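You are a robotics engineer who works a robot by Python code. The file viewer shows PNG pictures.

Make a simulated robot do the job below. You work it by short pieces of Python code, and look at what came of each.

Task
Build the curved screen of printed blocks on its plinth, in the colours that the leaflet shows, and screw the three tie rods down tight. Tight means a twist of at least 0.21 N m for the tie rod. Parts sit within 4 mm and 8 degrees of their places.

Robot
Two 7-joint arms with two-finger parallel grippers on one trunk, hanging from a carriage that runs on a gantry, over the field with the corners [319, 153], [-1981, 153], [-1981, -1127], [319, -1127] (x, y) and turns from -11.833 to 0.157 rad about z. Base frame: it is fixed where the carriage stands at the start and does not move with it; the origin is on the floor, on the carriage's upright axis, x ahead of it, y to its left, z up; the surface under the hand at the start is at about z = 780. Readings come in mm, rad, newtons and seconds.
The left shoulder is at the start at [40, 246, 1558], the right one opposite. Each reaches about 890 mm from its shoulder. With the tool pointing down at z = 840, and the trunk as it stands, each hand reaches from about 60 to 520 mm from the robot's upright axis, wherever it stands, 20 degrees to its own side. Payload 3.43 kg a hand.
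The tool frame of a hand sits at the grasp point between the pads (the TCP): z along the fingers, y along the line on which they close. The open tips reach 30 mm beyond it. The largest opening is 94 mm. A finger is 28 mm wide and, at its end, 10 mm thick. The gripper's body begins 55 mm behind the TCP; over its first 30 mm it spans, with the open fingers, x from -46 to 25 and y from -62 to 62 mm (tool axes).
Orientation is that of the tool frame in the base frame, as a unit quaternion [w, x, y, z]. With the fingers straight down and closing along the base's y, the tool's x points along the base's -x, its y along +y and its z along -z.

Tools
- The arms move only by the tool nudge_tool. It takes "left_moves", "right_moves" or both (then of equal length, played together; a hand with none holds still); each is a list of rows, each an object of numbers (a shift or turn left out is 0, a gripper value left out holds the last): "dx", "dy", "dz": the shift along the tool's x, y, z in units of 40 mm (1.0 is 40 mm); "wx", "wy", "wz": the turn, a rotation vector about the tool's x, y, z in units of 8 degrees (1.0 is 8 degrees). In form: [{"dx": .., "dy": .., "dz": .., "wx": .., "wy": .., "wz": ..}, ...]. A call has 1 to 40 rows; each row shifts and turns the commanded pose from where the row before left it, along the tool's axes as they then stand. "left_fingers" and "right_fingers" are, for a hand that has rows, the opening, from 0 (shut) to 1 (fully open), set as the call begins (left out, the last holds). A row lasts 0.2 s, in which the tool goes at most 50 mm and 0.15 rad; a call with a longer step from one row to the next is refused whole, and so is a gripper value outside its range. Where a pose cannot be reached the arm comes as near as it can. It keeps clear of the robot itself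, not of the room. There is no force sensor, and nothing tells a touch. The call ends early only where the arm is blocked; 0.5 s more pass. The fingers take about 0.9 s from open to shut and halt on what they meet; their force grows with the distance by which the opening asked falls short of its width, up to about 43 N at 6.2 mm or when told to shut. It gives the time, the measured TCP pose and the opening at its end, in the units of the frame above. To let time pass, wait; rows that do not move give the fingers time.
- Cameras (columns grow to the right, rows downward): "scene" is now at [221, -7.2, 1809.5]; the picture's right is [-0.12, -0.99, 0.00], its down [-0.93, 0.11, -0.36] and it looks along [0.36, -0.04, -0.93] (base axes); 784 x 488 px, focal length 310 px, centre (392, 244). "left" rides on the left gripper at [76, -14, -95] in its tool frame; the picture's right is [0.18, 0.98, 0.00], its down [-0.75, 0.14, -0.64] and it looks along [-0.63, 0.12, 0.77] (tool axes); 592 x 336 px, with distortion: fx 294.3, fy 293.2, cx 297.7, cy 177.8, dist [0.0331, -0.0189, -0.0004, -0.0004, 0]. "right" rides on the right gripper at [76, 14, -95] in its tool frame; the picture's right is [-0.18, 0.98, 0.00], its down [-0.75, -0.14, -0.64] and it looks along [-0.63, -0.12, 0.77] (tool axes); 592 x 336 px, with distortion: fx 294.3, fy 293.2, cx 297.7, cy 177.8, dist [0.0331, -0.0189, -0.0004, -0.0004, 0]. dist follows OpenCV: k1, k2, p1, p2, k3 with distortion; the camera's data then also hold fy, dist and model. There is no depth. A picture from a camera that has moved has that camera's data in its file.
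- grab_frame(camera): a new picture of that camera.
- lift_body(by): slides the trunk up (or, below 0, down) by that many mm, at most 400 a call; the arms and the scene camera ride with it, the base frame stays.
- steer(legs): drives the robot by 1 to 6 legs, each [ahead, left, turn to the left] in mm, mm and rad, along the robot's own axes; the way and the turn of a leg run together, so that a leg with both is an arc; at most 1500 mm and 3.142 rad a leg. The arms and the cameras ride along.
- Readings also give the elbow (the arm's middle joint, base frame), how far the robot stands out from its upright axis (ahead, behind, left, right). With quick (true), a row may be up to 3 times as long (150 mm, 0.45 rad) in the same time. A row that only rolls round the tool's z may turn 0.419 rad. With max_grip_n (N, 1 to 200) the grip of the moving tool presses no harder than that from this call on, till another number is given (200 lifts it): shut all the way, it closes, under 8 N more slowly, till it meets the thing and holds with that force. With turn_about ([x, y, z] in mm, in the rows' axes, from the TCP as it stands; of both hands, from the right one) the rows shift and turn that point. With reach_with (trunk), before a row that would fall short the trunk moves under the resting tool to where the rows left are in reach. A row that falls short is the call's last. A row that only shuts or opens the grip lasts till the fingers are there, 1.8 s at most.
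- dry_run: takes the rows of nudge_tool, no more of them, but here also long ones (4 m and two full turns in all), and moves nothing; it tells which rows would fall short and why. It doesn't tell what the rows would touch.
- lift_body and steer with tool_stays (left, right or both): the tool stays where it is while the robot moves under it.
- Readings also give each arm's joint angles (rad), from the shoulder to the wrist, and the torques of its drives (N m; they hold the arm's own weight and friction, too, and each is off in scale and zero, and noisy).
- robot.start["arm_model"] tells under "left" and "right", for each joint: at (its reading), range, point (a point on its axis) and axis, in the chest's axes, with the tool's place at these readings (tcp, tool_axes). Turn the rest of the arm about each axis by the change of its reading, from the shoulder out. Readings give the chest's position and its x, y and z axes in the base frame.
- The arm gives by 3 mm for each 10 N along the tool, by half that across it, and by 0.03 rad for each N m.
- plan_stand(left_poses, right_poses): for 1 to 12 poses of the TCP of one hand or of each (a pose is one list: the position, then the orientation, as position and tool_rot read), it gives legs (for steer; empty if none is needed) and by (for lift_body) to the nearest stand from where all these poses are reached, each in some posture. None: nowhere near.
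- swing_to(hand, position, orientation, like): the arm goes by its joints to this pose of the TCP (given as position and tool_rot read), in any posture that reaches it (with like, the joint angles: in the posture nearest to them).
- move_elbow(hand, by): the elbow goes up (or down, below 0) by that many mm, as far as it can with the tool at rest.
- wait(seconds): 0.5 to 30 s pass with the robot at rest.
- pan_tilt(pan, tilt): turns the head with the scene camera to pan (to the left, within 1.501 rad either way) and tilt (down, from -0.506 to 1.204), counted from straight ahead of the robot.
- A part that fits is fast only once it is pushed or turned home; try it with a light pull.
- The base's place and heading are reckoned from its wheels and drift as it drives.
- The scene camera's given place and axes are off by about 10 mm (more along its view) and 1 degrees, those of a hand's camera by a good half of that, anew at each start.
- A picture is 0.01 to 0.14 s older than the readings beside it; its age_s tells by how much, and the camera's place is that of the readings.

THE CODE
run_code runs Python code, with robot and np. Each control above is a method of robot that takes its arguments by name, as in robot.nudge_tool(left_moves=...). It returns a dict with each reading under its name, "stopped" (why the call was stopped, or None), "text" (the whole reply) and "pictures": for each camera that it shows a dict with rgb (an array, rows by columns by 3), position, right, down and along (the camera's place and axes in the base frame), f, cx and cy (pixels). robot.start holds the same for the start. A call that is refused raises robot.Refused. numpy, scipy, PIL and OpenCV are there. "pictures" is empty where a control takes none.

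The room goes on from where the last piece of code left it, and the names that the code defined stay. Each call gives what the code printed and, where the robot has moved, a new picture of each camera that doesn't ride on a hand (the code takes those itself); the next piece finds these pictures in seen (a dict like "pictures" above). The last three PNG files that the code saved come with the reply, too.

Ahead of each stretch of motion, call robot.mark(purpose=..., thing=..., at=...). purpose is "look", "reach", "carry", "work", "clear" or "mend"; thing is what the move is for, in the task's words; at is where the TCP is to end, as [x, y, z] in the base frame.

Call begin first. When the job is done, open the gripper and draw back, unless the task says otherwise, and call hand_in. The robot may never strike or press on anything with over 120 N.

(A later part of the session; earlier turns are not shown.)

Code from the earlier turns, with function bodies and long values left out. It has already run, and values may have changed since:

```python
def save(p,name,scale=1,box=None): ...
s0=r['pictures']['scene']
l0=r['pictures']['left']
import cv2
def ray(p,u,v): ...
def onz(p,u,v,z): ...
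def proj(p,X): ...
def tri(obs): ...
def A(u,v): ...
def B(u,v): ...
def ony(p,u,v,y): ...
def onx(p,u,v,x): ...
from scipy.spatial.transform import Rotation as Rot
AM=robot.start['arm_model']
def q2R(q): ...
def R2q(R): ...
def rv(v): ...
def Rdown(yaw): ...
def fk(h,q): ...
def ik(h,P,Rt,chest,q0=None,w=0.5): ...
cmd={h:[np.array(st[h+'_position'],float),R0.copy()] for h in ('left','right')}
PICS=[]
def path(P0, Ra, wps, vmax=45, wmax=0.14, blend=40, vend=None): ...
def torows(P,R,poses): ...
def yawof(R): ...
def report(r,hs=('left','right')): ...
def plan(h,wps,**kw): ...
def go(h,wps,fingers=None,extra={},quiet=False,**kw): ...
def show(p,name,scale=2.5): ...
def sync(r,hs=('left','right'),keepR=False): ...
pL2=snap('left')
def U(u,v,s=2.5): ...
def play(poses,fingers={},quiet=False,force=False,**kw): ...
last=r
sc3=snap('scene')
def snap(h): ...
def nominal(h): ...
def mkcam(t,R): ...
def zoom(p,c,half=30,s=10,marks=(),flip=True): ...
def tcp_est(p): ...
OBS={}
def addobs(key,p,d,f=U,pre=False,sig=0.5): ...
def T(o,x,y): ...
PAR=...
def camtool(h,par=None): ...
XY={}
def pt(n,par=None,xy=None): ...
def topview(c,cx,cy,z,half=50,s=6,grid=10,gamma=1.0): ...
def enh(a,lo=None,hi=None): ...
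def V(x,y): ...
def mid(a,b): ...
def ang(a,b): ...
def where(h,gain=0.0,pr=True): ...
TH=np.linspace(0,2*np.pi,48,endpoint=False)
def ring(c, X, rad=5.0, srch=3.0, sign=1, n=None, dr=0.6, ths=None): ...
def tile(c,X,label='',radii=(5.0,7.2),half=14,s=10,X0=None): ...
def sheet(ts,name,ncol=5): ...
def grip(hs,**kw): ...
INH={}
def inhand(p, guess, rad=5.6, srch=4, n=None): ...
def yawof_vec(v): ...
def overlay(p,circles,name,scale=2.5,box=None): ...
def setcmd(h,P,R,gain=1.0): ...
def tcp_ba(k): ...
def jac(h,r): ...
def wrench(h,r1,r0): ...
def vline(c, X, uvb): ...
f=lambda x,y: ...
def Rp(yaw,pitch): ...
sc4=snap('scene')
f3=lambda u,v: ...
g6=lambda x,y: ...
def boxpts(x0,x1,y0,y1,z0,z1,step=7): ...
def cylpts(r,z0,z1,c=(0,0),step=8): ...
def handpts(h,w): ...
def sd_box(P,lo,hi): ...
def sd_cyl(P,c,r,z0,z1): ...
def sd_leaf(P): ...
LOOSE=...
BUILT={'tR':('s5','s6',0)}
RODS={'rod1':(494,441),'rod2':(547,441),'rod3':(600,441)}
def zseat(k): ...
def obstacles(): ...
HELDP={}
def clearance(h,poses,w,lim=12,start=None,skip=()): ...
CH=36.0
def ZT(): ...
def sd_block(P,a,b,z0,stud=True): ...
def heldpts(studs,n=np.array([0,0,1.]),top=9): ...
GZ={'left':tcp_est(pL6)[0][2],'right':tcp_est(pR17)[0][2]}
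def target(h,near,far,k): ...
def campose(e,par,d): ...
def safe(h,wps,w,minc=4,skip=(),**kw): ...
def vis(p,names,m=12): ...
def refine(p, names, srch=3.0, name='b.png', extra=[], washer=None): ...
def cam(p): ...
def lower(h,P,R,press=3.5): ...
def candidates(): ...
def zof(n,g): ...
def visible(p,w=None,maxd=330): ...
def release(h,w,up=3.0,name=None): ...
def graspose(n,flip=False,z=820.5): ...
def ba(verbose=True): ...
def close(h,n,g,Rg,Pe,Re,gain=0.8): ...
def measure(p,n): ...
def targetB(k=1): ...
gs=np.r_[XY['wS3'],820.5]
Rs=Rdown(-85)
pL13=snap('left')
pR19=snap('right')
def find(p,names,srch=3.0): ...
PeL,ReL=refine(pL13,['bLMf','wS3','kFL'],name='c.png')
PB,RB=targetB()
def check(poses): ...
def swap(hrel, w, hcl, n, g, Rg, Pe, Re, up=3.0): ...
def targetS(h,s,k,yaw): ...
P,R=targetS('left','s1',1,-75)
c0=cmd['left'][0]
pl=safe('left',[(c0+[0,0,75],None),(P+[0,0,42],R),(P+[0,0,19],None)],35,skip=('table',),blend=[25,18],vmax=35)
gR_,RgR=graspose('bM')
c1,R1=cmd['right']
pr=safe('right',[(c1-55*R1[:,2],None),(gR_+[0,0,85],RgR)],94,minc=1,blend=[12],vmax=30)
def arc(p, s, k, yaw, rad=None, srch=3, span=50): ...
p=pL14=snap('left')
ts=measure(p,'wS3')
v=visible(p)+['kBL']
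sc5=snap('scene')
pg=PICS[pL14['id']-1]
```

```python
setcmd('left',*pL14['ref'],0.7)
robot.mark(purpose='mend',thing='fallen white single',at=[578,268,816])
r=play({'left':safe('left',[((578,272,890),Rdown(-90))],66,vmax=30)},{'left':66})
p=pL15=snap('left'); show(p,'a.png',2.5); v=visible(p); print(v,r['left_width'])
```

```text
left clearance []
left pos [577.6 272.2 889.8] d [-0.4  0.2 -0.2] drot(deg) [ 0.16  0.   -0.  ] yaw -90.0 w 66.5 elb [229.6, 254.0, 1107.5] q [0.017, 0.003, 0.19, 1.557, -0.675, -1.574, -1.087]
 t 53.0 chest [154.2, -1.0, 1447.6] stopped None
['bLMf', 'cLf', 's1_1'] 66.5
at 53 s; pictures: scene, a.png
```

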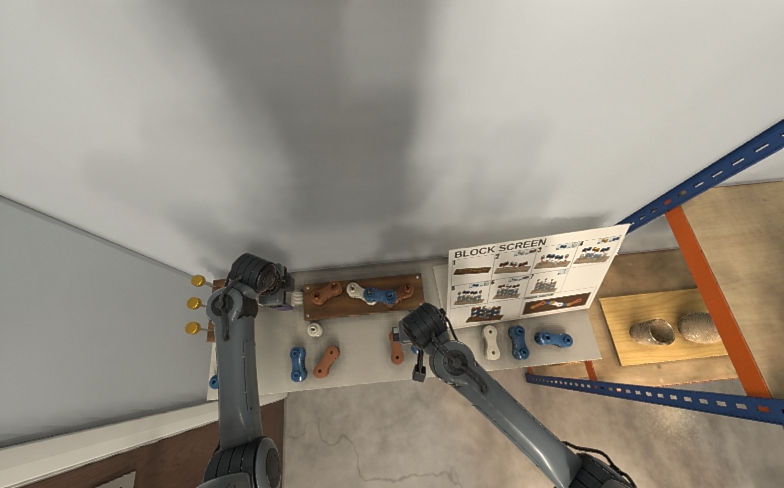

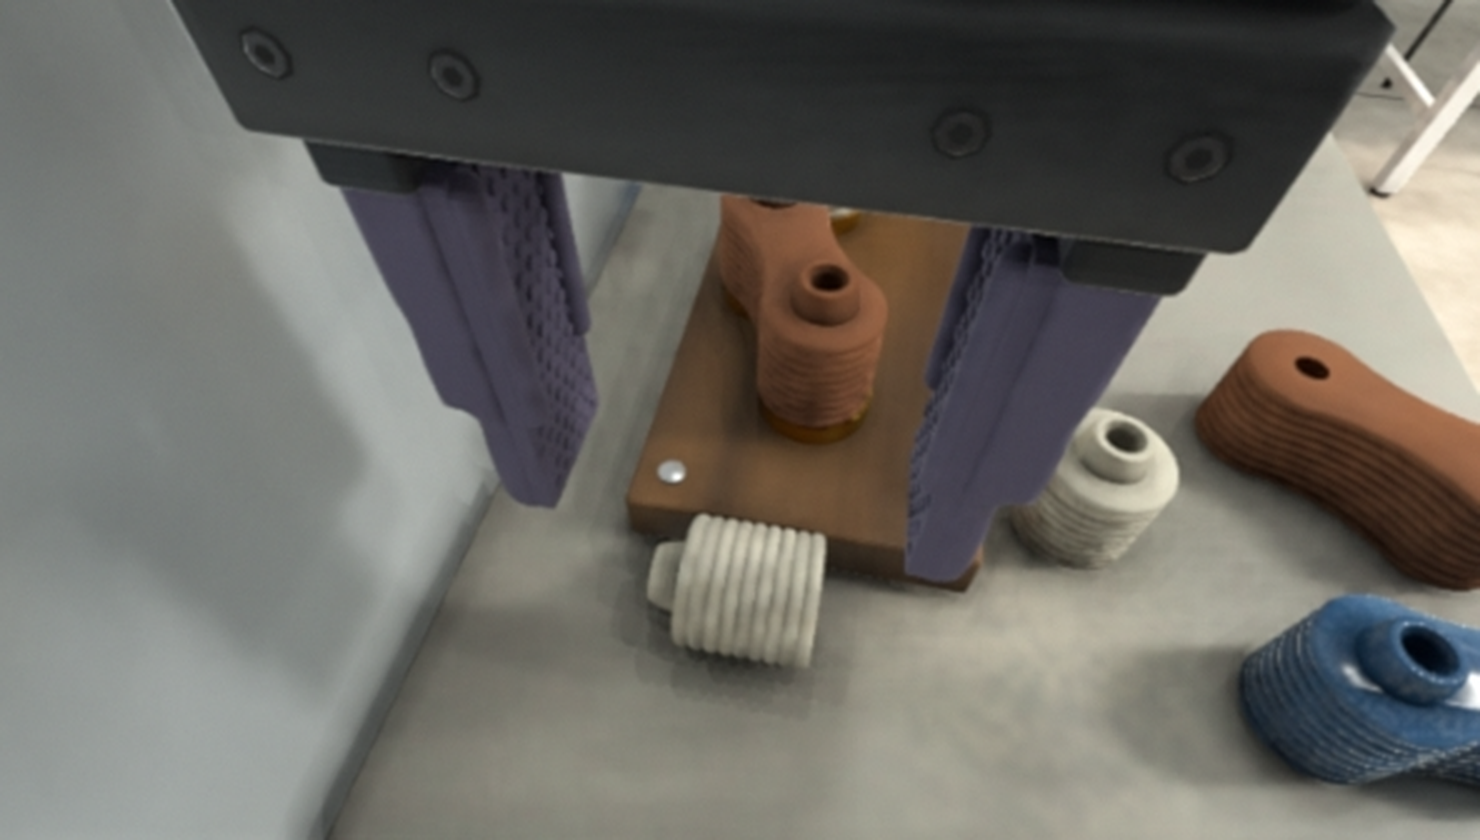

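```python
Pe,Re=refine(pL15,['bLMf','cLf','s1_1','wS4','kBL'],name=None); c=cam(pL15)
def lying(c,e1,e2,stud):
    # e1,e2: the two long outlines (stud end first), as pixel pairs
    z=ZT()+17.7; C=np.array(c['position']); ends=[]
    for a,b in zip(e1,e2):
        d=ray(c,*a)+ray(c,*b); ends.append(C+d*(z-C[2])/d[2])
    s=ends[0]-ends[1]; L=np.linalg.norm(s); s/=L; tip=onz(c,*stud,z)
    print('ends',ends,'len',L,'dir',yawof_vec(s),'stud tip along',(tip-ends[1])@s)
    return (ends[0]+ends[1])/2,s
def drawlying(p,m,s,name,scale=5):
    c=cam(p); im=cv2.resize(np.ascontiguousarray(p['rgb'][::-1,::-1]),None,fx=scale,fy=scale,interpolation=cv2.INTER_CUBIC); e1=np.cross(s,[0,0,1.]); e1/=np.linalg.norm(e1); e2=np.cross(e1,s); al=[]
    for t,r_ in ((-17,17.7),(17,17.7),(27,7.5)):
        uv=proj(c,m+t*s+r_*(np.cos(TH)[:,None]*e1+np.sin(TH)[:,None]*e2)); uv=(np.array([591,335])-uv+.5)*scale-.5; al.append(uv)
        for q in uv: cv2.circle(im,(int(round(q[0]*8)),int(round(q[1]*8))),10,(255,0,0),-1,cv2.LINE_AA,3)
    al=np.vstack(al); lo=np.maximum(al.min(0)-120,0).astype(int); hi=(al.max(0)+120).astype(int); save(im[lo[1]:hi[1],lo[0]:hi[0]],name)
m,s=lying(c,[U(695,516),U(827,535)],[U(674,643),U(808,668)],U(649,575)); print(m)
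drawlying(pL15,m,s,'a.png',7)
```

```text
refined [578.22 273.3  890.5 ] shift [ 0.71  2.21  0.53  0.12 -0.29 -0.11] res {'bLMf': 0.05, 'cLf': 0.05, 's1_1': 0.7, 'wS4': 0.2, 'kBL': 0.85} vs cmd [0.22 1.3  0.5 ]
ends [array([593.95, 266.31, 797.17]), array([557.24, 265.34, 797.17])] len 36.724598487081636 dir 1.5194607957540476 stud tip along 46.638811708198396
[575.59 265.83 797.17]
at 53 s; pictures: a.png
```

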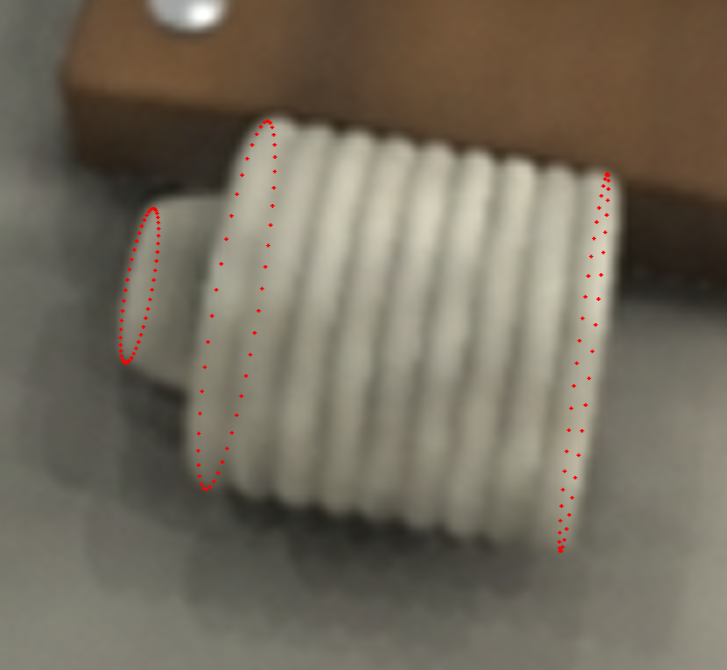

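```python
setcmd('left',Pe,Re,0.7)
gF=np.r_[(m+4.5*s)[:2]+[0,2.5],815.5]; RF=Rdown(yawof_vec(s)-90)
r=play({'left':safe('left',[(gF+[0,0,40],RF),(gF,None)],66,minc=3,vmax=22,blend=15)},quiet=True)
p=snap('left'); 
r=grip(['left'],max_grip_n=20)
p=pL16=snap('left'); show(p,'a.png',2)
```

```text
left clearance [(5.3, 'fingers', 'plinth', 'row 3'), (6.0, 'fingers', 'table', 'row 4')]
left pos [580.8 268.2 815.7] d [ 0.71 -0.25  0.2 ] drot(deg) [ 0.16  0.16 -0.14] yaw -88.6 w 45.3 elb [245.1, 290.5, 1114.4] q [0.061, 0.131, 0.0, 1.297, -0.55, -1.325, -1.019]
 t 56.0 chest [154.2, -0.9, 1447.7] stopped None
at 56 s; pictures: scene, a.png
```

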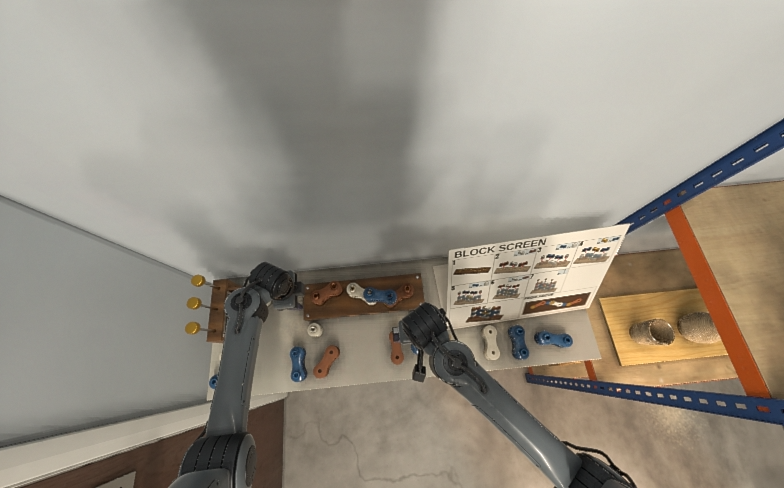

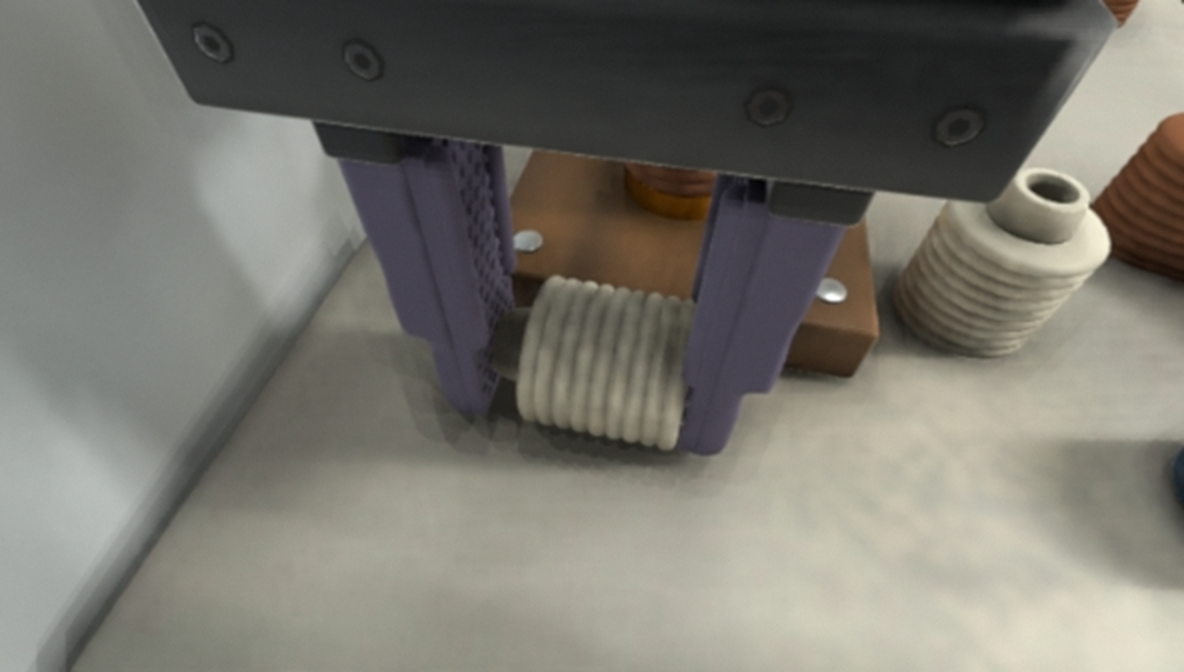

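```python
spot=np.array([500,345.]); RS=Rdown(-180)
def regrasp(m,s,pitch=40):
    yaw=yawof_vec(s); R=Rp(yaw,-pitch); a=np.radians(pitch)
    tipz=ZT()+3.5+14*np.sin(a); u=(m[2]-tipz)/np.cos(a)
    t_hi=min(14/np.cos(a),(u-1.5)/np.sin(a)); t_lo=-14/np.cos(a)
    cross=m-s*(-(t_hi+t_lo)/2); P=cross+(u-30)*R[:,2]
    return P,R
m2=np.r_[spot+[0,4.5],ZT()+17.7]; s2=np.array([0,-1.,0])
Pg,Rg=regrasp(m2,s2); print(Pg,'tip corners',[Pg+Rg@np.array([x,0,30]) for x in(14,-14)])
studT=Rg.T@(m2+27*s2-Pg); nT=Rg.T@(-s2); print(studT,nT)
def uprightpose(studT,nT,s,k,yaw):
    pitch=np.degrees(np.arctan2(nT[0],nT[2])); R=Rp(yaw,pitch)
    R=Rot.align_vectors([[0,0,-1.]],[R@nT])[0].as_matrix()@R
    return np.r_[XY[s],zof('%s_%d'%(s,k+1),PAR['g'])]-R@studT,R
Pu,Ru=uprightpose(studT,nT,'s1',1,-66); print(Pu,Ru[:,2],[Pu+Ru@np.array([x,0,30]) for x in(14,-14)])
Pd=np.r_[spot,815.5]; c0=cmd['left'][0]
p1=plan('left',[(c0+[0,4,16],None),(Pd+[0,0,16],RS),(Pd,None)],blend=8,vmax=30,wmax=0.12)
print('1',clearance('left',p1,45))
p2=path(Pd,RS,[(Pd+[0,0,55],None),(Pg-45*Rg[:,2],Rg),(Pg,None)],blend=15,vmax=35)
print('2',clearance('left',p2,60,start=(Pd,RS)))
HELDP['left']=heldpts([studT],nT)
p3=path(Pg,Rg,[(Pg+[0,0,45],None),(Pu+[0,0,45],Ru),(Pu,None)],blend=15,vmax=35,wmax=0.12)
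print('3',clearance('left',p3,35,start=(Pg,Rg))); HELDP.pop('left')
print(len(p1),len(p2),len(p3))
allp=p1[1::2]+[p1[-1]]+p2[1::2]+[p2[-1]]+p3[1::2]+[p3[-1]]
print(robot.dry_run(left_moves=torows(*cmd['left'],allp))['text'])
```

```text
[500.   339.6  814.95] tip corners [array([500.  , 369.61, 800.96]), array([500.  , 348.16, 782.97])]
[-24.53  -0.     2.63] [0.77 0.   0.64]
[560.3  214.21 871.96] [ 0.31 -0.7  -0.64] [array([565.99, 201.44, 841.95]), array([573.31, 185.  , 863.4 ])]
1 [(6.0, 'fingers', 'table', 'row 15'), (8.1, 'fingers', 'plinth', 'row 0')]
2 [(3.5, 'fingers', 'table', 'row 15')]
3 [(0.2, 'fingers', 'tM', 'row 16'), (0.3, 'held', 'tM', 'row 16'), (9.5, 'held', 'table', 'row 0'), (10.2, 'body', 'rod1', 'row 16')]
16 16 17
every row is in reach
at 56 s; pictures: scene
```

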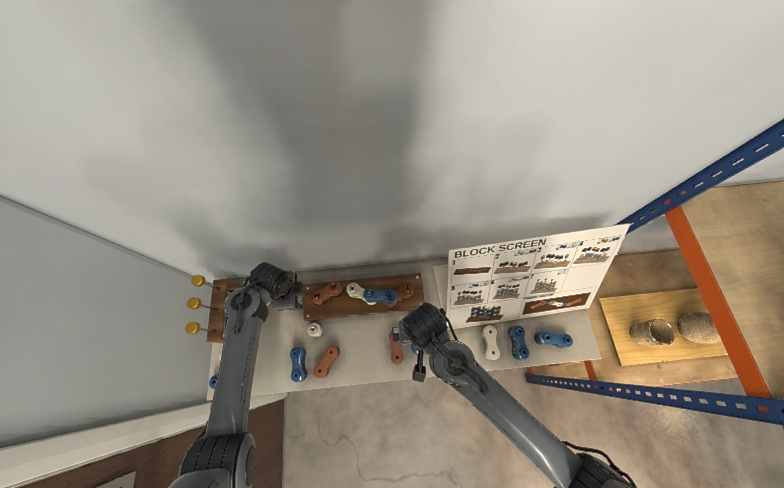

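```python
robot.mark(purpose='mend',thing='fallen white single to free ground',at=Pd.tolist())
p1=plan('left',[(c0+[0,4,16],None),(Pd+[0,0,16],RS),(Pd+[0,0,-0.5],None)],blend=8,vmax=30,wmax=0.13)
r=play({'left':p1})
p=pL17=snap('left'); show(p,'b.png',1.5)
assert r['left_width']>42
r=release('left',62,up=0)
p=pL18=snap('left'); show(p,'a.png',2.5); print(visible(p))
```

```text
left pos [500.  344.4 815.2] d [ 0.  -0.6  0.2] drot(deg) [-0.11  0.11 -0.11] yaw 179.9 w 45.3 elb [209.0, 398.9, 1144.4] q [-0.054, 0.487, -0.133, 1.408, -1.063, -1.021, -1.977]
 t 59.4 chest [154.2, -0.9, 1447.9] stopped None
left open 62.3
['wS4']
at 60 s; pictures: scene, b.png, a.png
```

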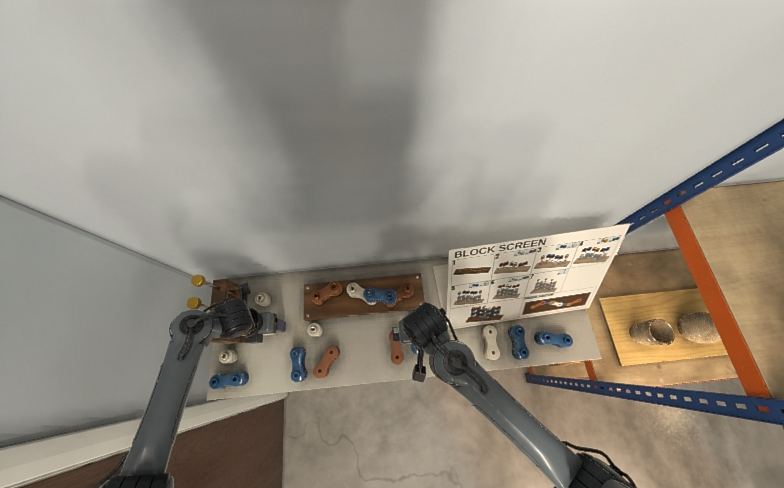

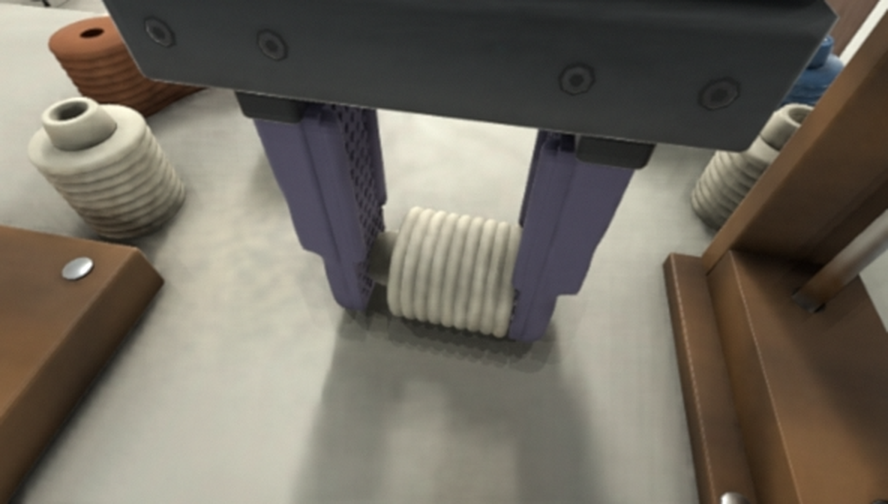

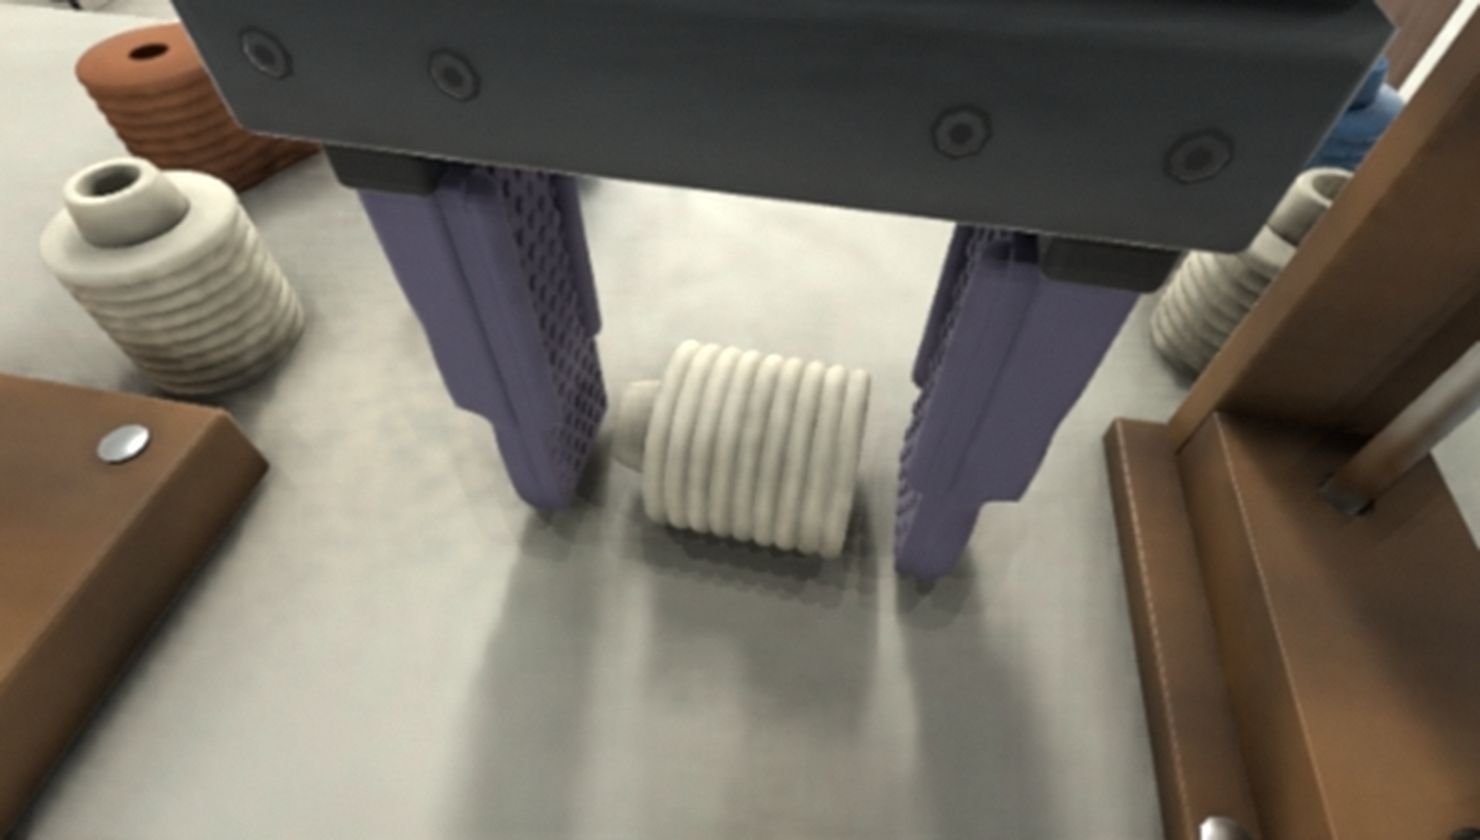

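```python
def joints(h,r=None):
    r=r or last; return fk(h,r[h+'_joint angles'])[2]+r['chest position']
print(joints('left').round(), last['stands out'])
sc6=snap('scene'); c=cam(sc6)
im=cv2.resize(sc6['rgb'][255:400,140:320],None,fx=7,fy=7,interpolation=cv2.INTER_CUBIC)
for X in list(joints('left')[3:])+[np.r_[v,990] for v in RODS.values()]:
    q=(proj(c,X)[0]-[140,255]+.5)*7; cv2.circle(im,(int(q[0]),int(q[1])),5,(255,0,0),-1)
save(im,'a.png')
# rod heads from the earlier pictures
print('head near',tri([(cam(PICS[1]),*U(596,187)),(cam(pL2),*U(436,485))]))
print('head far',tri([(cam(pL2),*U(562,249)),(cam(sc3),*f3(59,228))]))
print('heads',[onz(cam(sc3),*f3(*q),992) for q in ((59,228),(45,307))],[onz(cam(sc4),*q,992) for q in ((198,281),(194,303.5),(191.5,328))])
for n,a,b in [('hole near',(617,338),(505,613)),('hole mid',(645,271),(553,497)),('hole far',(669,212),(595,403))]: print(n,tri([(cam(PICS[1]),*U(*a)),(cam(pL2),*U(*b))]))
c=cam(pL18); print('rod foot',onz(c,*U(1346,497),800),onx(c,*U(1346,497),494),onx(c,*U(1478,385),494),ony(c,*U(1346,497),441),ony(c,*U(1478,385),441))
```

```text
[[ 194.  172. 1448.]
 [ 194.  245. 1448.]
 [ 190.  293. 1358.]
 [ 209.  400. 1145.]
 [ 476.  404. 1046.]
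 [ 502.  343. 1004.]
 [ 502.  343.  949.]] [452.0, 94.0, 472.0, 359.0]
head near (array([494.57, 444.96, 985.92]), [array([0., 0.]), array([-0.1, -0. ])])
head far (array([603.02, 444.51, 989.41]), [array([0.2, 0.1]), array([ 0.1, -0. ])])
heads [array([602.25, 443.08, 992.  ]), array([549.41, 445.7 , 992.  ])] [array([598.69, 439.29, 992.  ]), array([546.22, 442.03, 992.  ]), array([491.63, 440.71, 992.  ])]
hole near (array([494.93, 446.68, 891.54]), [array([-0.2, -0.1]), array([0.3, 0.1])])
hole mid (array([549.15, 446.59, 892.32]), [array([-0.1, -0. ]), array([0.1, 0. ])])
hole far (array([603.02, 445.4 , 894.35]), [array([-0.4, -0.2]), array([0.6, 0.2])])
rod foot [491.51 450.08 800.  ] [494.   447.51 803.11] [494.   447.26 832.35] [500.29 441.   810.95] [500.07 441.   837.87]
at 60 s; pictures: a.png
```

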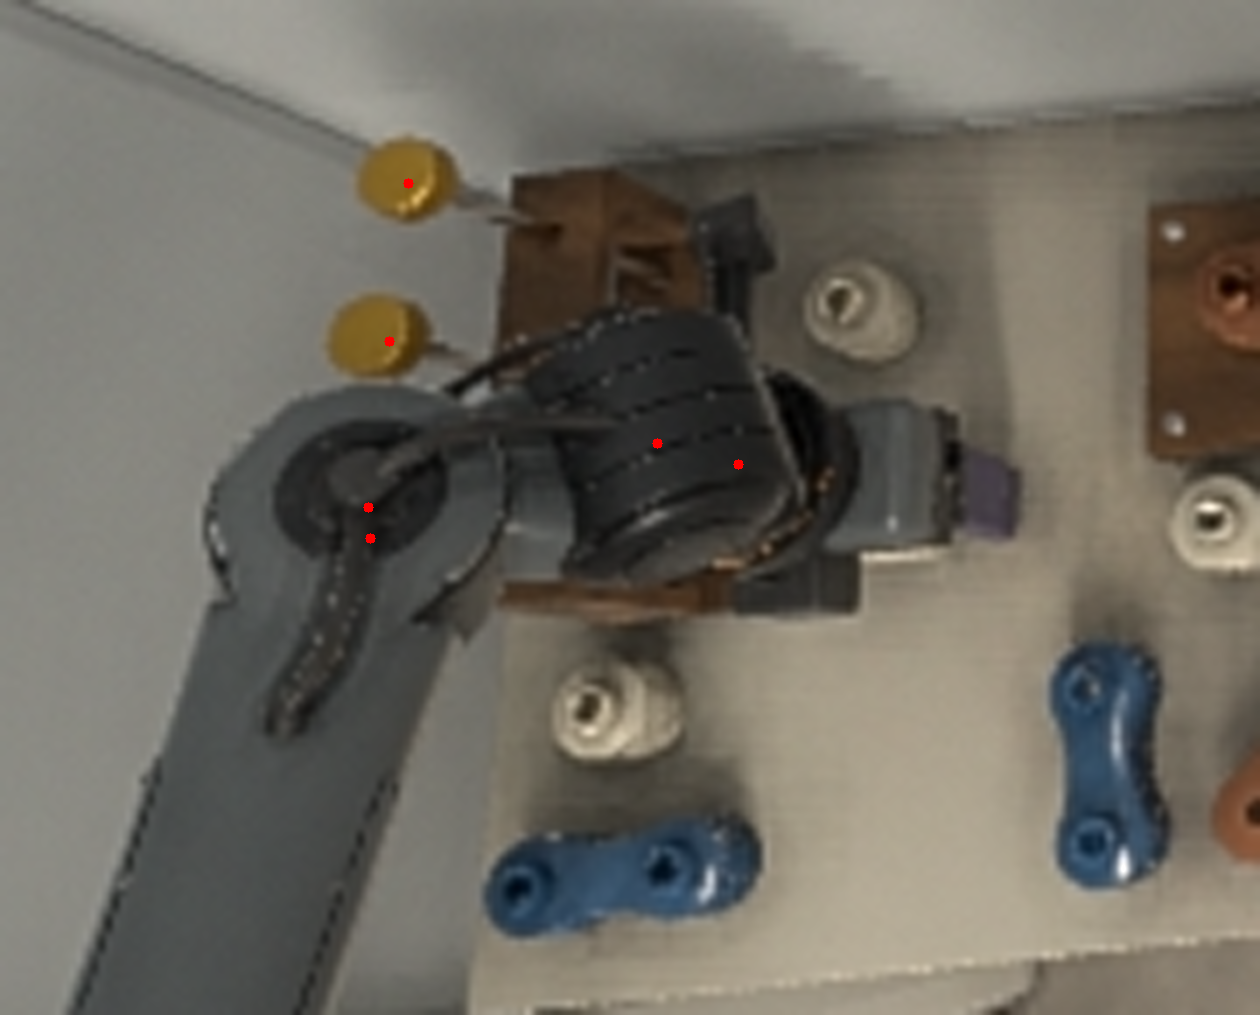

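```python
RODS={'rod1':(494.5,446,989),'rod2':(548.7,446,989),'rod3':(603,445.5,989)}
def fk2(h,q):
    m=AM[h]; R=np.eye(3); t=np.zeros(3); pts=[]; ax=[]
    for i in range(7):
        p=np.array(m['point'][i]); a=np.array(m['axis'][i]); a=a/np.linalg.norm(a)
        pts.append(R@p+t); ax.append(R@a)
        Ri=rv(a*(q[i]-m['at'][i])); t=t+R@(p-Ri@p); R=R@Ri
    return R@np.array(m['tcp'])+t,R@np.array(m['tool_axes']).T,np.array(pts),np.array(ax)
def simarm(h,q,poses,chest,Wj=np.ones(7)):
    q=np.array(q,float); rg=np.array(AM[h]['range']); out=[]
    for P,R in poses:
        for it in range(8):
            p,Rc,pts,ax=fk2(h,q); e=np.r_[(P-chest-p)/1000,Rot.from_matrix(R@Rc.T).as_rotvec()]
            if np.abs(e).max()<2e-4: break
            J=np.vstack([np.cross(ax,(p-pts)/1000).T,ax.T]); w=Wj.copy()
            for _ in range(3):
                dq=w*(J.T@np.linalg.solve((J*w)@J.T+1e-7*np.eye(6),e)); dq*=min(1,0.08/np.abs(dq).max())
                bad=((q+dq<rg[:,0])|(q+dq>rg[:,1]))&(w>0)
                if not bad.any(): break
                w[bad]=0
            q=np.clip(q+dq,rg[:,0],rg[:,1])
        out.append(q.copy())
    return out
print(simarm('left',[0.061,0.131,0.0,1.297,-0.55,-1.325,-1.019],p1,np.array([154,0,1447.]))[-1],last['left_joint angles'])
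print(simarm('right',[0.258,0.154,-1.159,1.553,0.347,-1.443,1.028],pr,np.array([154,0,1447.]))[-1],last['right_joint angles'])
_,_,pts,ax=fk2('left',last['left_joint angles']); print(pts[4]+last['chest position'],ax[4])
# size of the wrist motor, from the start picture
q=robot.start['left_joint angles']; _,_,pts,ax=fk2('left',q); pts=pts+robot.start['chest position']; c=cam(s0)
im=cv2.resize(s0['rgb'][355:488,30:230],None,fx=7,fy=7,interpolation=cv2.INTER_CUBIC)
def circ(X,a,r):
    e1=np.cross(a,[1,0.1,0]); e1/=np.linalg.norm(e1); return X+r*(np.cos(TH)[:,None]*e1+np.sin(TH)[:,None]*np.cross(a,e1))
for X,a,r_,col in ((pts[4]+30*ax[4],ax[4],42,(255,0,0)),(pts[4]-70*ax[4],ax[4],38,(0,255,0)),(pts[5]+38*ax[5],ax[5],40,(255,255,0)),(pts[5]-38*ax[5],ax[5],40,(255,255,0))):
    for q_ in (proj(c,circ(X,a,r_))-[30,355]+.5)*7: cv2.circle(im,(int(q_[0]),int(q_[1])),2,col,-1)
save(im,'a.png')
```

```text
[-0.05  0.5  -0.15  1.41 -1.06 -1.   -1.95] [-0.052, 0.487, -0.134, 1.405, -1.059, -1.018, -1.979]
[-0.2   0.17 -0.67  1.88  0.16 -1.61  0.53] [-0.197, 0.183, -0.686, 1.878, 0.178, -1.611, 0.534]
[ 476.16  404.08 1045.52] [ 0.21 -0.48  0.85]
at 60 s; pictures: a.png
```

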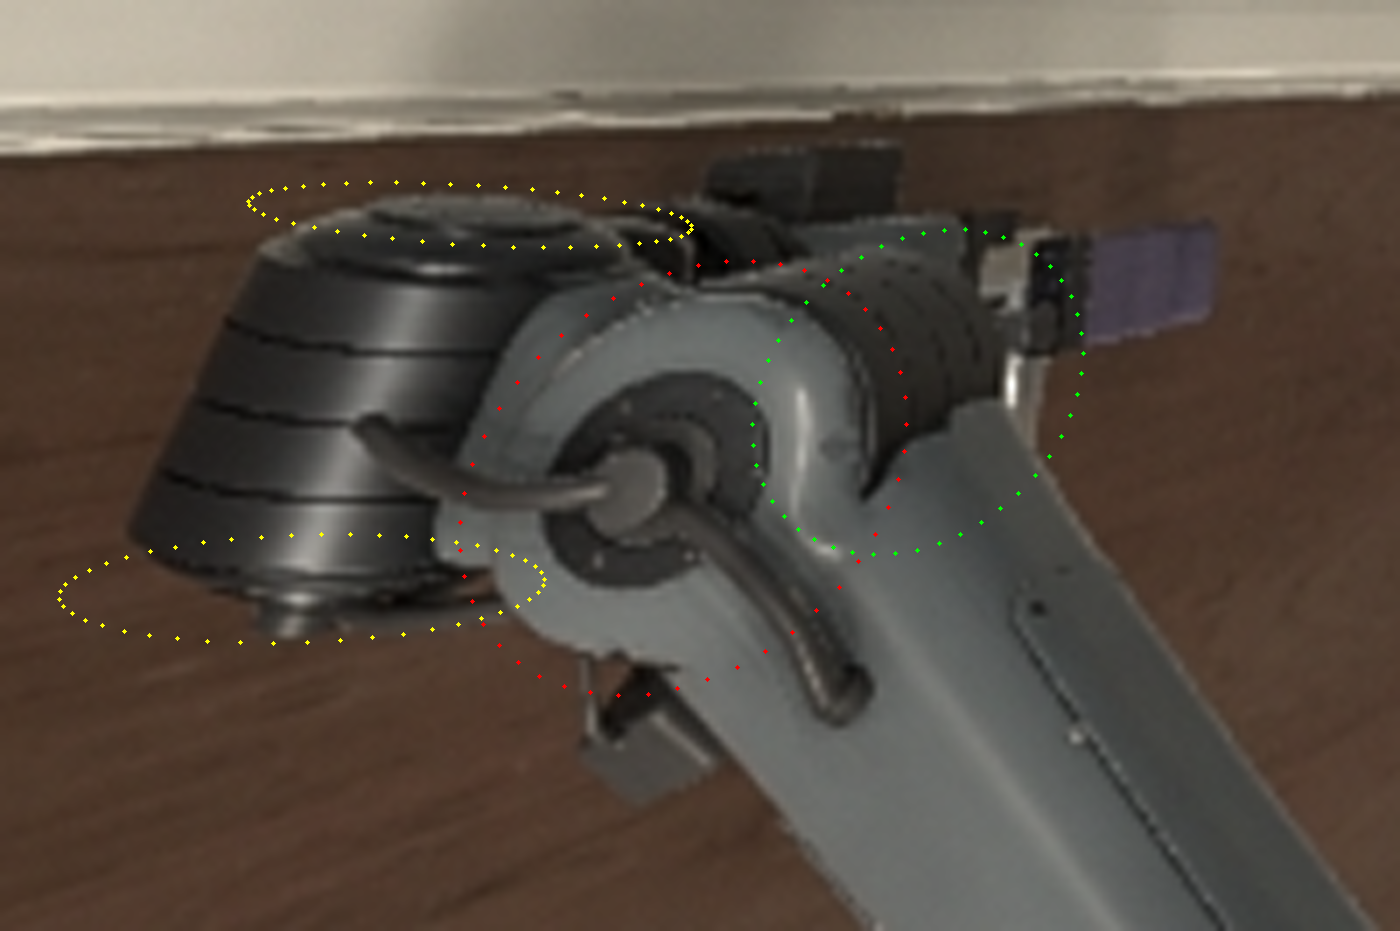

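```python
def handpts(h,w):
    s=1 if h=='right' else -1; f=[]
    for sg in (1,-1):
        for (a,t,z0,z1) in ((14,10,8,30),(17,17,-55,8)):
            b=boxpts(-a,a,w/2,w/2+t,z0,z1,5); b[:,1]*=sg; f.append(b)
    hw=max(46,w/2+15)
    return {'fingers':np.vstack(f),'body':np.vstack([boxpts(-46,25,-hw,hw,-85,-55),boxpts(-47,28,-46,46,-115,-85),cylpts(40,-160,-115,step=10)]),'camera':boxpts(55,100,14*s-20,14*s+20,-122,-78)}
def tube(a,b,r,step=14):
    d=b-a; L=np.linalg.norm(d); d=d/L; e1=np.cross(d,[0.3,0.2,1.] if abs(d[2])<.8 else [1,0,0.]); e1/=np.linalg.norm(e1); e2=np.cross(d,e1)
    t=np.linspace(0,2*np.pi,int(2*np.pi*r/step)+4,endpoint=False); ring_=np.cos(t)[:,None]*e1+np.sin(t)[:,None]*e2
    return np.vstack([a+d*z+r*ring_ for z in np.linspace(0,L,int(L/step/1.5)+2)]+[e+0.5*r*ring_[::2] for e in (a,b)]+[a[None],b[None]])
def armpts(h,q,chest):
    _,_,pts,ax=fk2(h,q); pts=pts+chest; a5=ax[4]*(1 if h=='left' else -1)
    return np.vstack([tube(pts[2],pts[3],48,25),tube(pts[3]-55*ax[3],pts[3]+55*ax[3],52,22),tube(pts[3],pts[4],38,18),tube(pts[4]+36*a5,pts[4]-52*a5,35,10),tube(pts[5]-42*ax[5],pts[5]+42*ax[5],35,10)])
_clear=clearance
def clearance(h,poses,w,lim=12,start=None,skip=(),q0=None):
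    out=_clear(h,poses,w,lim,start,skip)
    chest=np.array(last['chest position']); qs=simarm(h,q0 if q0 is not None else last[h+'_joint angles'],poses,chest); clearance.q=qs
    W=[armpts(h,q,chest) for q in qs]; idx=np.concatenate([[i]*len(x) for i,x in enumerate(W)]); W=np.vstack(W)
    for on,f in obstacles().items():
        if on in skip: continue
        d=f(W); j=d.argmin()
        if d[j]<lim+8: out.append((round(float(d[j]),1),'arm',on,'row %d'%idx[j]))
    return sorted(out)
Pe,Re=refine(pL18,['wS4','kFL'],name=None)
m,s=lying(cam(pL18),[U(680,340),U(872,371)],[U(645,519),U(841,558)],U(613,424)); print(m)
drawlying(pL18,m,s,'a.png',5)
setcmd('left',Pe,Re,0.7)
Pg,Rg=regrasp(m,s); Pg=Pg+6*s; c0=cmd['left'][0]
robot.mark(purpose='mend',thing='fallen white single, crosswise grip',at=Pg.tolist())
ps=safe('left',[(c0+[0,0,62],None),(Pg-45*Rg[:,2]+[0,0,18],Rg),(Pg-36*Rg[:,2],None)],62,minc=2,blend=[18,8],vmax=35); print(clearance.q[-1])
r=play({'left':ps})
p=pL19=snap('left'); drawlying(p,m,s,'b.png',5); show(p,'c.png',1.5)
```

```text
refined [503.49 345.39 815.3 ] shift [ 2.67  1.06  0.12 -0.09  0.14  0.24] res {'wS4': 0.45, 'kFL': 0.6} vs cmd [3.49 0.39 0.3 ]
ends [array([501.23, 329.91, 797.17]), array([502.  , 367.39, 797.17])] len 37.488575575093705 dir -91.18548134109082 stud tip along 47.203339926420156
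[501.61 348.65 797.17]
left clearance [(-7.5, 'arm', 'wallL', 'row 9'), (18.0, 'arm', 'rod1', 'row 0')]
Traceback (most recent call last):
  File "code58", line 32, in <module>
    ps=safe('left',[(c0+[0,0,62],None),(Pg-45*Rg[:,2]+[0,0,18],Rg),(Pg-36*Rg[:,2],None)],62,minc=2,blend=[18,8],vmax=35); print(clearance.q[-1])
  File "code38", line 55, in safe
    if cl and cl[0][0]<minc: raise RuntimeError('too close; nothing moved')
                             ^^^^^^^^^^^^^^^^^^^^^^^^^^^^^^^^^^^^^^^^^^^^^^
RuntimeError: too close; nothing moved
at 60 s; pictures: a.png
```

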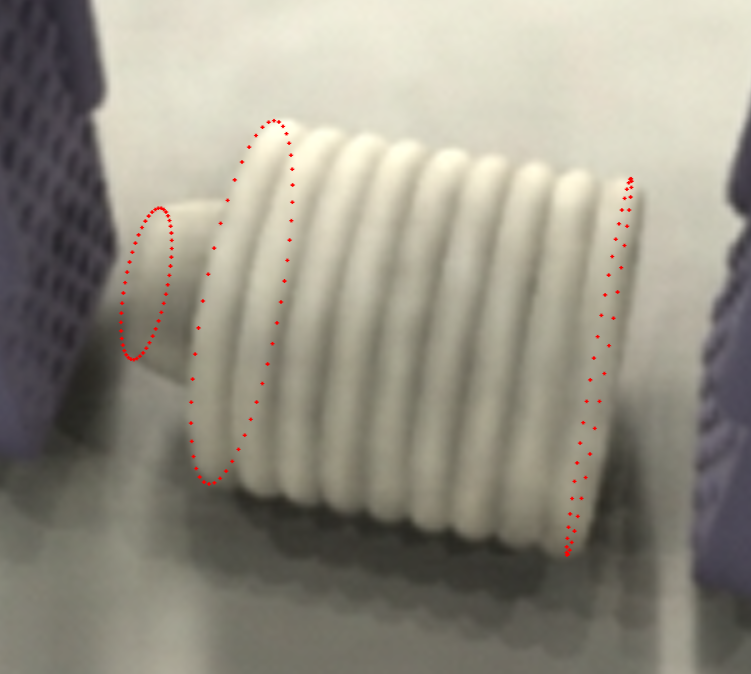

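```python
_obst=obstacles
def obstacles():
    ob=_obst(); ob['wallL']=lambda P:558-P[:,1]
    ob['frame']=lambda P:sd_box(P,[270,538,0],[370,600,2200]); ob['handle']=lambda P:sd_box(P,[50,500,930],[240,600,1080]); return ob
print('handle',tri([(cam(l0),*B(665,255)),(cam(seen['scene']) if False else cam(s0),1165/8+30,355+490/8)]))
for k,p in (('pL13',pL13),('pL14',pL14),('pL15',pL15),('pL18',pL18),('pR19',pR19)):
    addobs(k,p,p['found'],f=None,sig=0.7)
OBS['pL18']['pts']['kR']=np.array(U(1222,832)); OBS['pL18']['pts'].pop('kR')
ba(8)
pL18['ref']=tcp_ba('pL18')
m,s=lying(cam(pL18),[U(680,340),U(872,371)],[U(645,519),U(841,558)],U(613,424)); print(m,pL18['ref'][0],cmd['left'][0])
cmd['left'][0]=0.5*(pL18['ref'][0]+np.array([500,345,815.]))
Pg,Rg=regrasp(m,s); Pg=Pg+6*s; c0=cmd['left'][0]
ps=plan('left',[(c0+[0,0,62],None),(Pg-45*Rg[:,2]+[0,0,18],Rg),(Pg-36*Rg[:,2],None),(Pg,None)],blend=[18,8,2],vmax=35)
print(clearance('left',ps,62,lim=40)); print(np.array(clearance.q)); print([(fk('left',q)[2][3]+[154,0,1447]).round() for q in clearance.q[::3]])
```

```text
handle (array([ 168.3 ,  490.61, 1061.55]), [array([-22.5, -28. ]), array([-6.1, -2.5])])
left [  3.28   0.52  -1.18   8.65   2.57 -10.46]
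right [-5.9   1.26 11.08  5.55  3.57  5.25]
scene [ 5.02 -0.05 -2.38 16.1  10.63 16.92]
g [825.43 816.3  816.35 801.12  53.98  13.55  27.94  36.  ]
kRz [-1.65]
ep0 [-0.88 -0.06 -0.43]
pL7 rms 0.21 {} [-1.32 -1.07 -0.27 -0.62  0.09  0.33]
pL8 rms 0.28 {} [ 0.16 -0.88 -0.44 -0.12 -0.3   0.55]
pL10 rms 0.17 {} [-0.09  0.65  0.02 -0.01 -0.11 -0.01]
pL13 rms 0.13 {} [-0.72 -0.22  0.29  0.03  0.06 -0.07]
pL14 rms 0.08 {} [ 0.    0.61 -0.06  0.1  -0.04 -0.08]
pL15 rms 0.24 {} [ 0.27  1.4   0.11  0.12 -0.11 -0.25]
pL18 rms 0.20 {} [ 1.43 -0.01 -0.21  0.09  0.02  0.24]
pR19 rms 0.32 {} [-0.78 -0.35 -0.73  0.16  0.11 -0.05]
{'s4': [552.7, 48.4], 's5': [540.9, -4.2], 's1': [567.4, 198.0], 's2': [589.7, 148.8], 's3': [578.3, 96.0], 's6': [563.0, -53.4]}
ends [array([500.45, 328.99, 797.83]), array([501.2 , 366.36, 797.83])] len 37.37733550799158 dir -91.15121695837475 stud tip along 47.06244474798161
[500.83 347.68 797.83] [502.25 344.32 814.97] [502.44 345.27 815.21]
[(3.5, 'fingers', 'table', 'row 16'), (16.0, 'body', 'bLM', 'row 16'), (18.0, 'arm', 'rod1', 'row 0'), (20.5, 'fingers', 'wS2', 'row 16'), (28.2, 'body', 'tM', 'row 16'), (29.3, 'fingers', 'rack', 'row 0'), (30.4, 'body', 'wS4', 'row 15'), (30.7, 'fingers', 'bLM', 'row 15'), (31.2, 'body', 'rack', 'row 0'), (31.5, 'body', 'plinth', 'row 16'), (35.8, 'arm', 'rod2', 'row 0'), (39.4, 'body', 'rod1', 'row 1'), (43.3, 'arm', 'frame', 'row 11')]
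[[-0.06  0.48 -0.08  1.46 -1.17 -1.05 -1.91]
 [-0.06  0.46 -0.    1.54 -1.36 -1.11 -1.75]
 [-0.11  0.44  0.    1.62 -1.29 -1.17 -1.67]
 [-0.15  0.44 -0.02  1.68 -1.16 -1.22 -1.63]
 [-0.18  0.46 -0.08  1.72 -1.   -1.26 -1.59]
 [-0.2   0.5  -0.16  1.75 -0.83 -1.3  -1.54]
 [-0.19  0.54 -0.27  1.77 -0.67 -1.33 -1.46]
 [-0.16  0.59 -0.38  1.77 -0.52 -1.38 -1.37]
 [-0.12  0.62 -0.5   1.77 -0.4  -1.43 -1.27]
 [-0.07  0.64 -0.61  1.75 -0.3  -1.49 -1.17]
 [-0.01  0.64 -0.7   1.73 -0.22 -1.55 -1.07]
 [ 0.04  0.63 -0.78  1.7  -0.15 -1.61 -0.96]
 [ 0.08  0.61 -0.84  1.66 -0.1  -1.67 -0.87]
 [ 0.12  0.59 -0.89  1.61 -0.05 -1.72 -0.77]
 [ 0.15  0.56 -0.93  1.51 -0.02 -1.68 -0.72]
 [ 0.15  0.56 -0.94  1.44 -0.02 -1.61 -0.72]
 [ 0.16  0.56 -0.94  1.41 -0.02 -1.59 -0.72]]
[array([ 207.,  401., 1144.]), array([ 179.,  389., 1139.]), array([ 168.,  415., 1153.]), array([ 201.,  433., 1163.]), array([ 239.,  422., 1159.]), array([ 258.,  404., 1153.])]
at 60 s; pictures: none, as the robot has not moved
```

```python
robot.mark(purpose='mend',thing='fallen white single, crosswise grip',at=Pg.tolist())
ps=safe('left',[(c0+[0,0,62],None),(Pg-45*Rg[:,2]+[0,0,18],Rg),(Pg-36*Rg[:,2],None)],62,blend=[18,8],vmax=35)
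r=play({'left':ps})
p=pL19=snap('left'); drawlying(p,m,s,'b.png',5); show(p,'c.png',2)
```

```text
left clearance [(18.0, 'arm', 'rod1', 'row 0')]
left pos [496.9 309.2 842.2] d [-3.14  0.55 -0.99] drot(deg) [-0.13  0.06  0.05] yaw -91.1 w 62.3 elb [258.6, 403.2, 1154.3] q [0.15, 0.552, -0.922, 1.504, -0.075, -1.686, -0.681]
 t 64.1 chest [154.2, -0.9, 1447.4] stopped None
at 64 s; pictures: scene, b.png, c.png
```

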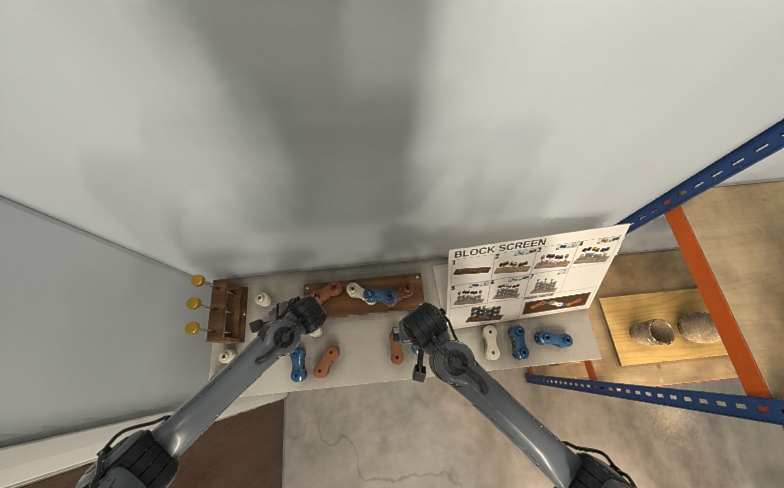

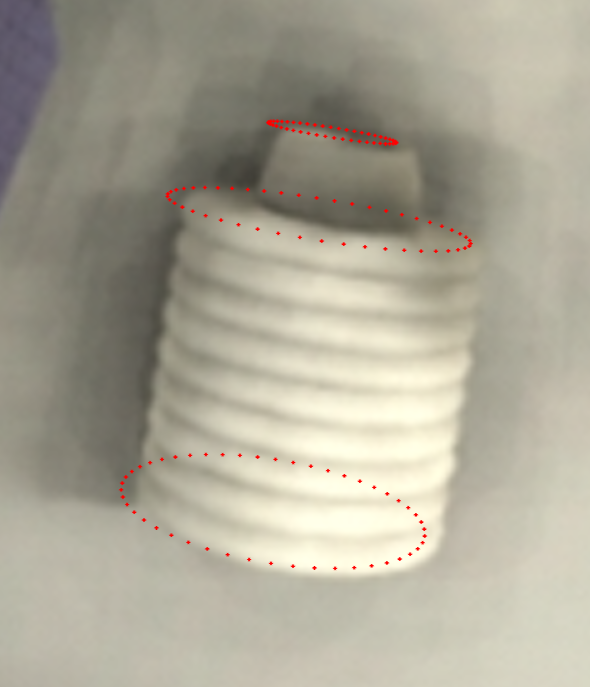

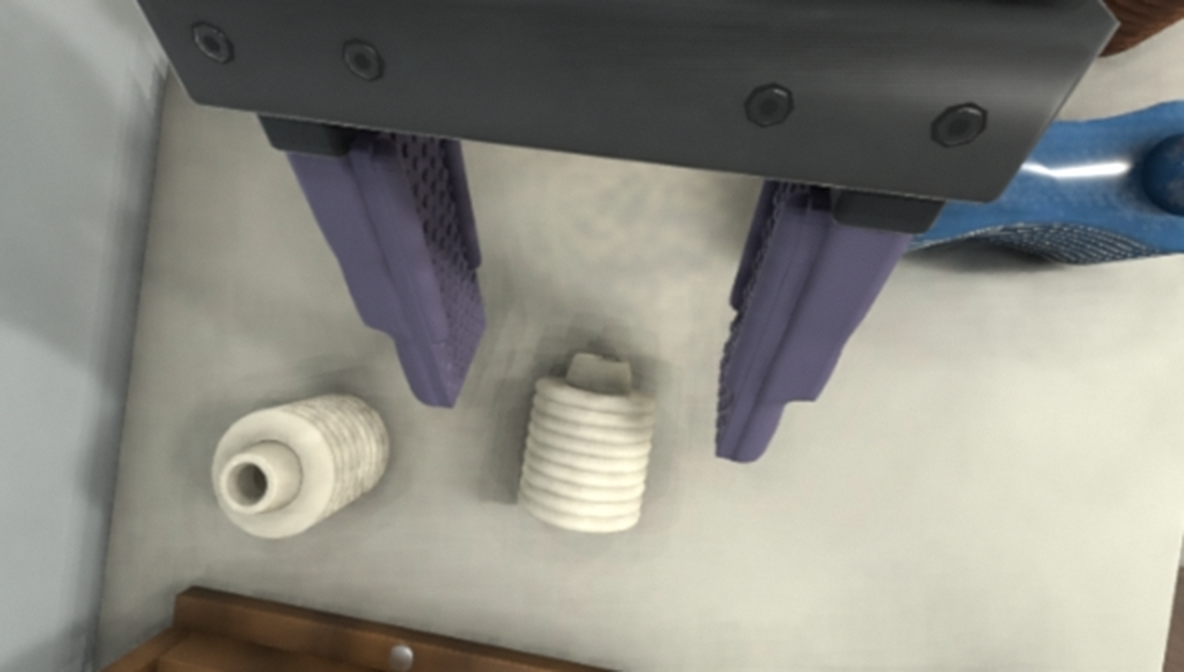

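```python
Pe,Re=refine(pL19,['wS2','kR'],name=None)
c=cam(pL19); m3,s3=lying(c,[U(535,384,2),U(518,499,2)],[U(657,399,2),U(637,518,2)],U(602,357,2)); print(m3,m)
m=np.r_[m3[0],m[1],m[2]]
setcmd('left',Pe,Re,0.8); Pg,Rg=regrasp(m,s); Pg=Pg+6*s
r=play({'left':[(Pg-d*Rg[:,2],Rg) for d in (30,20,10,3,0)]},quiet=True)
r=grip(['left'],max_grip_n=20)
p=pL20=snap('left'); drawlying(p,m,s,'b.png',5); show(p,'c.png',2)
```

```text
refined [499.04 307.63 842.53] shift [ 1.09 -0.86 -0.05  0.14 -0.04 -0.35] res {'wS2': 0.15, 'kR': 0.3} vs cmd [-1.   -1.02 -0.65]
ends [array([499.75, 330.45, 797.83]), array([500.48, 364.81, 797.83])] len 34.36928304350909 dir -91.21155001409441 stud tip along 44.53750726245388
[500.12 347.63 797.83] [500.83 347.68 797.83]
left pos [499.5 333.6 815.6] d [-0.3   1.82 -0.01] drot(deg) [-0.05  0.19 -0.07] yaw -91.4 w 32.9 elb [259.6, 403.6, 1152.7] q [0.157, 0.555, -0.929, 1.405, -0.079, -1.585, -0.677]
 t 67.7 chest [154.2, -0.9, 1447.4] stopped None
at 68 s; pictures: scene, b.png, c.png
```

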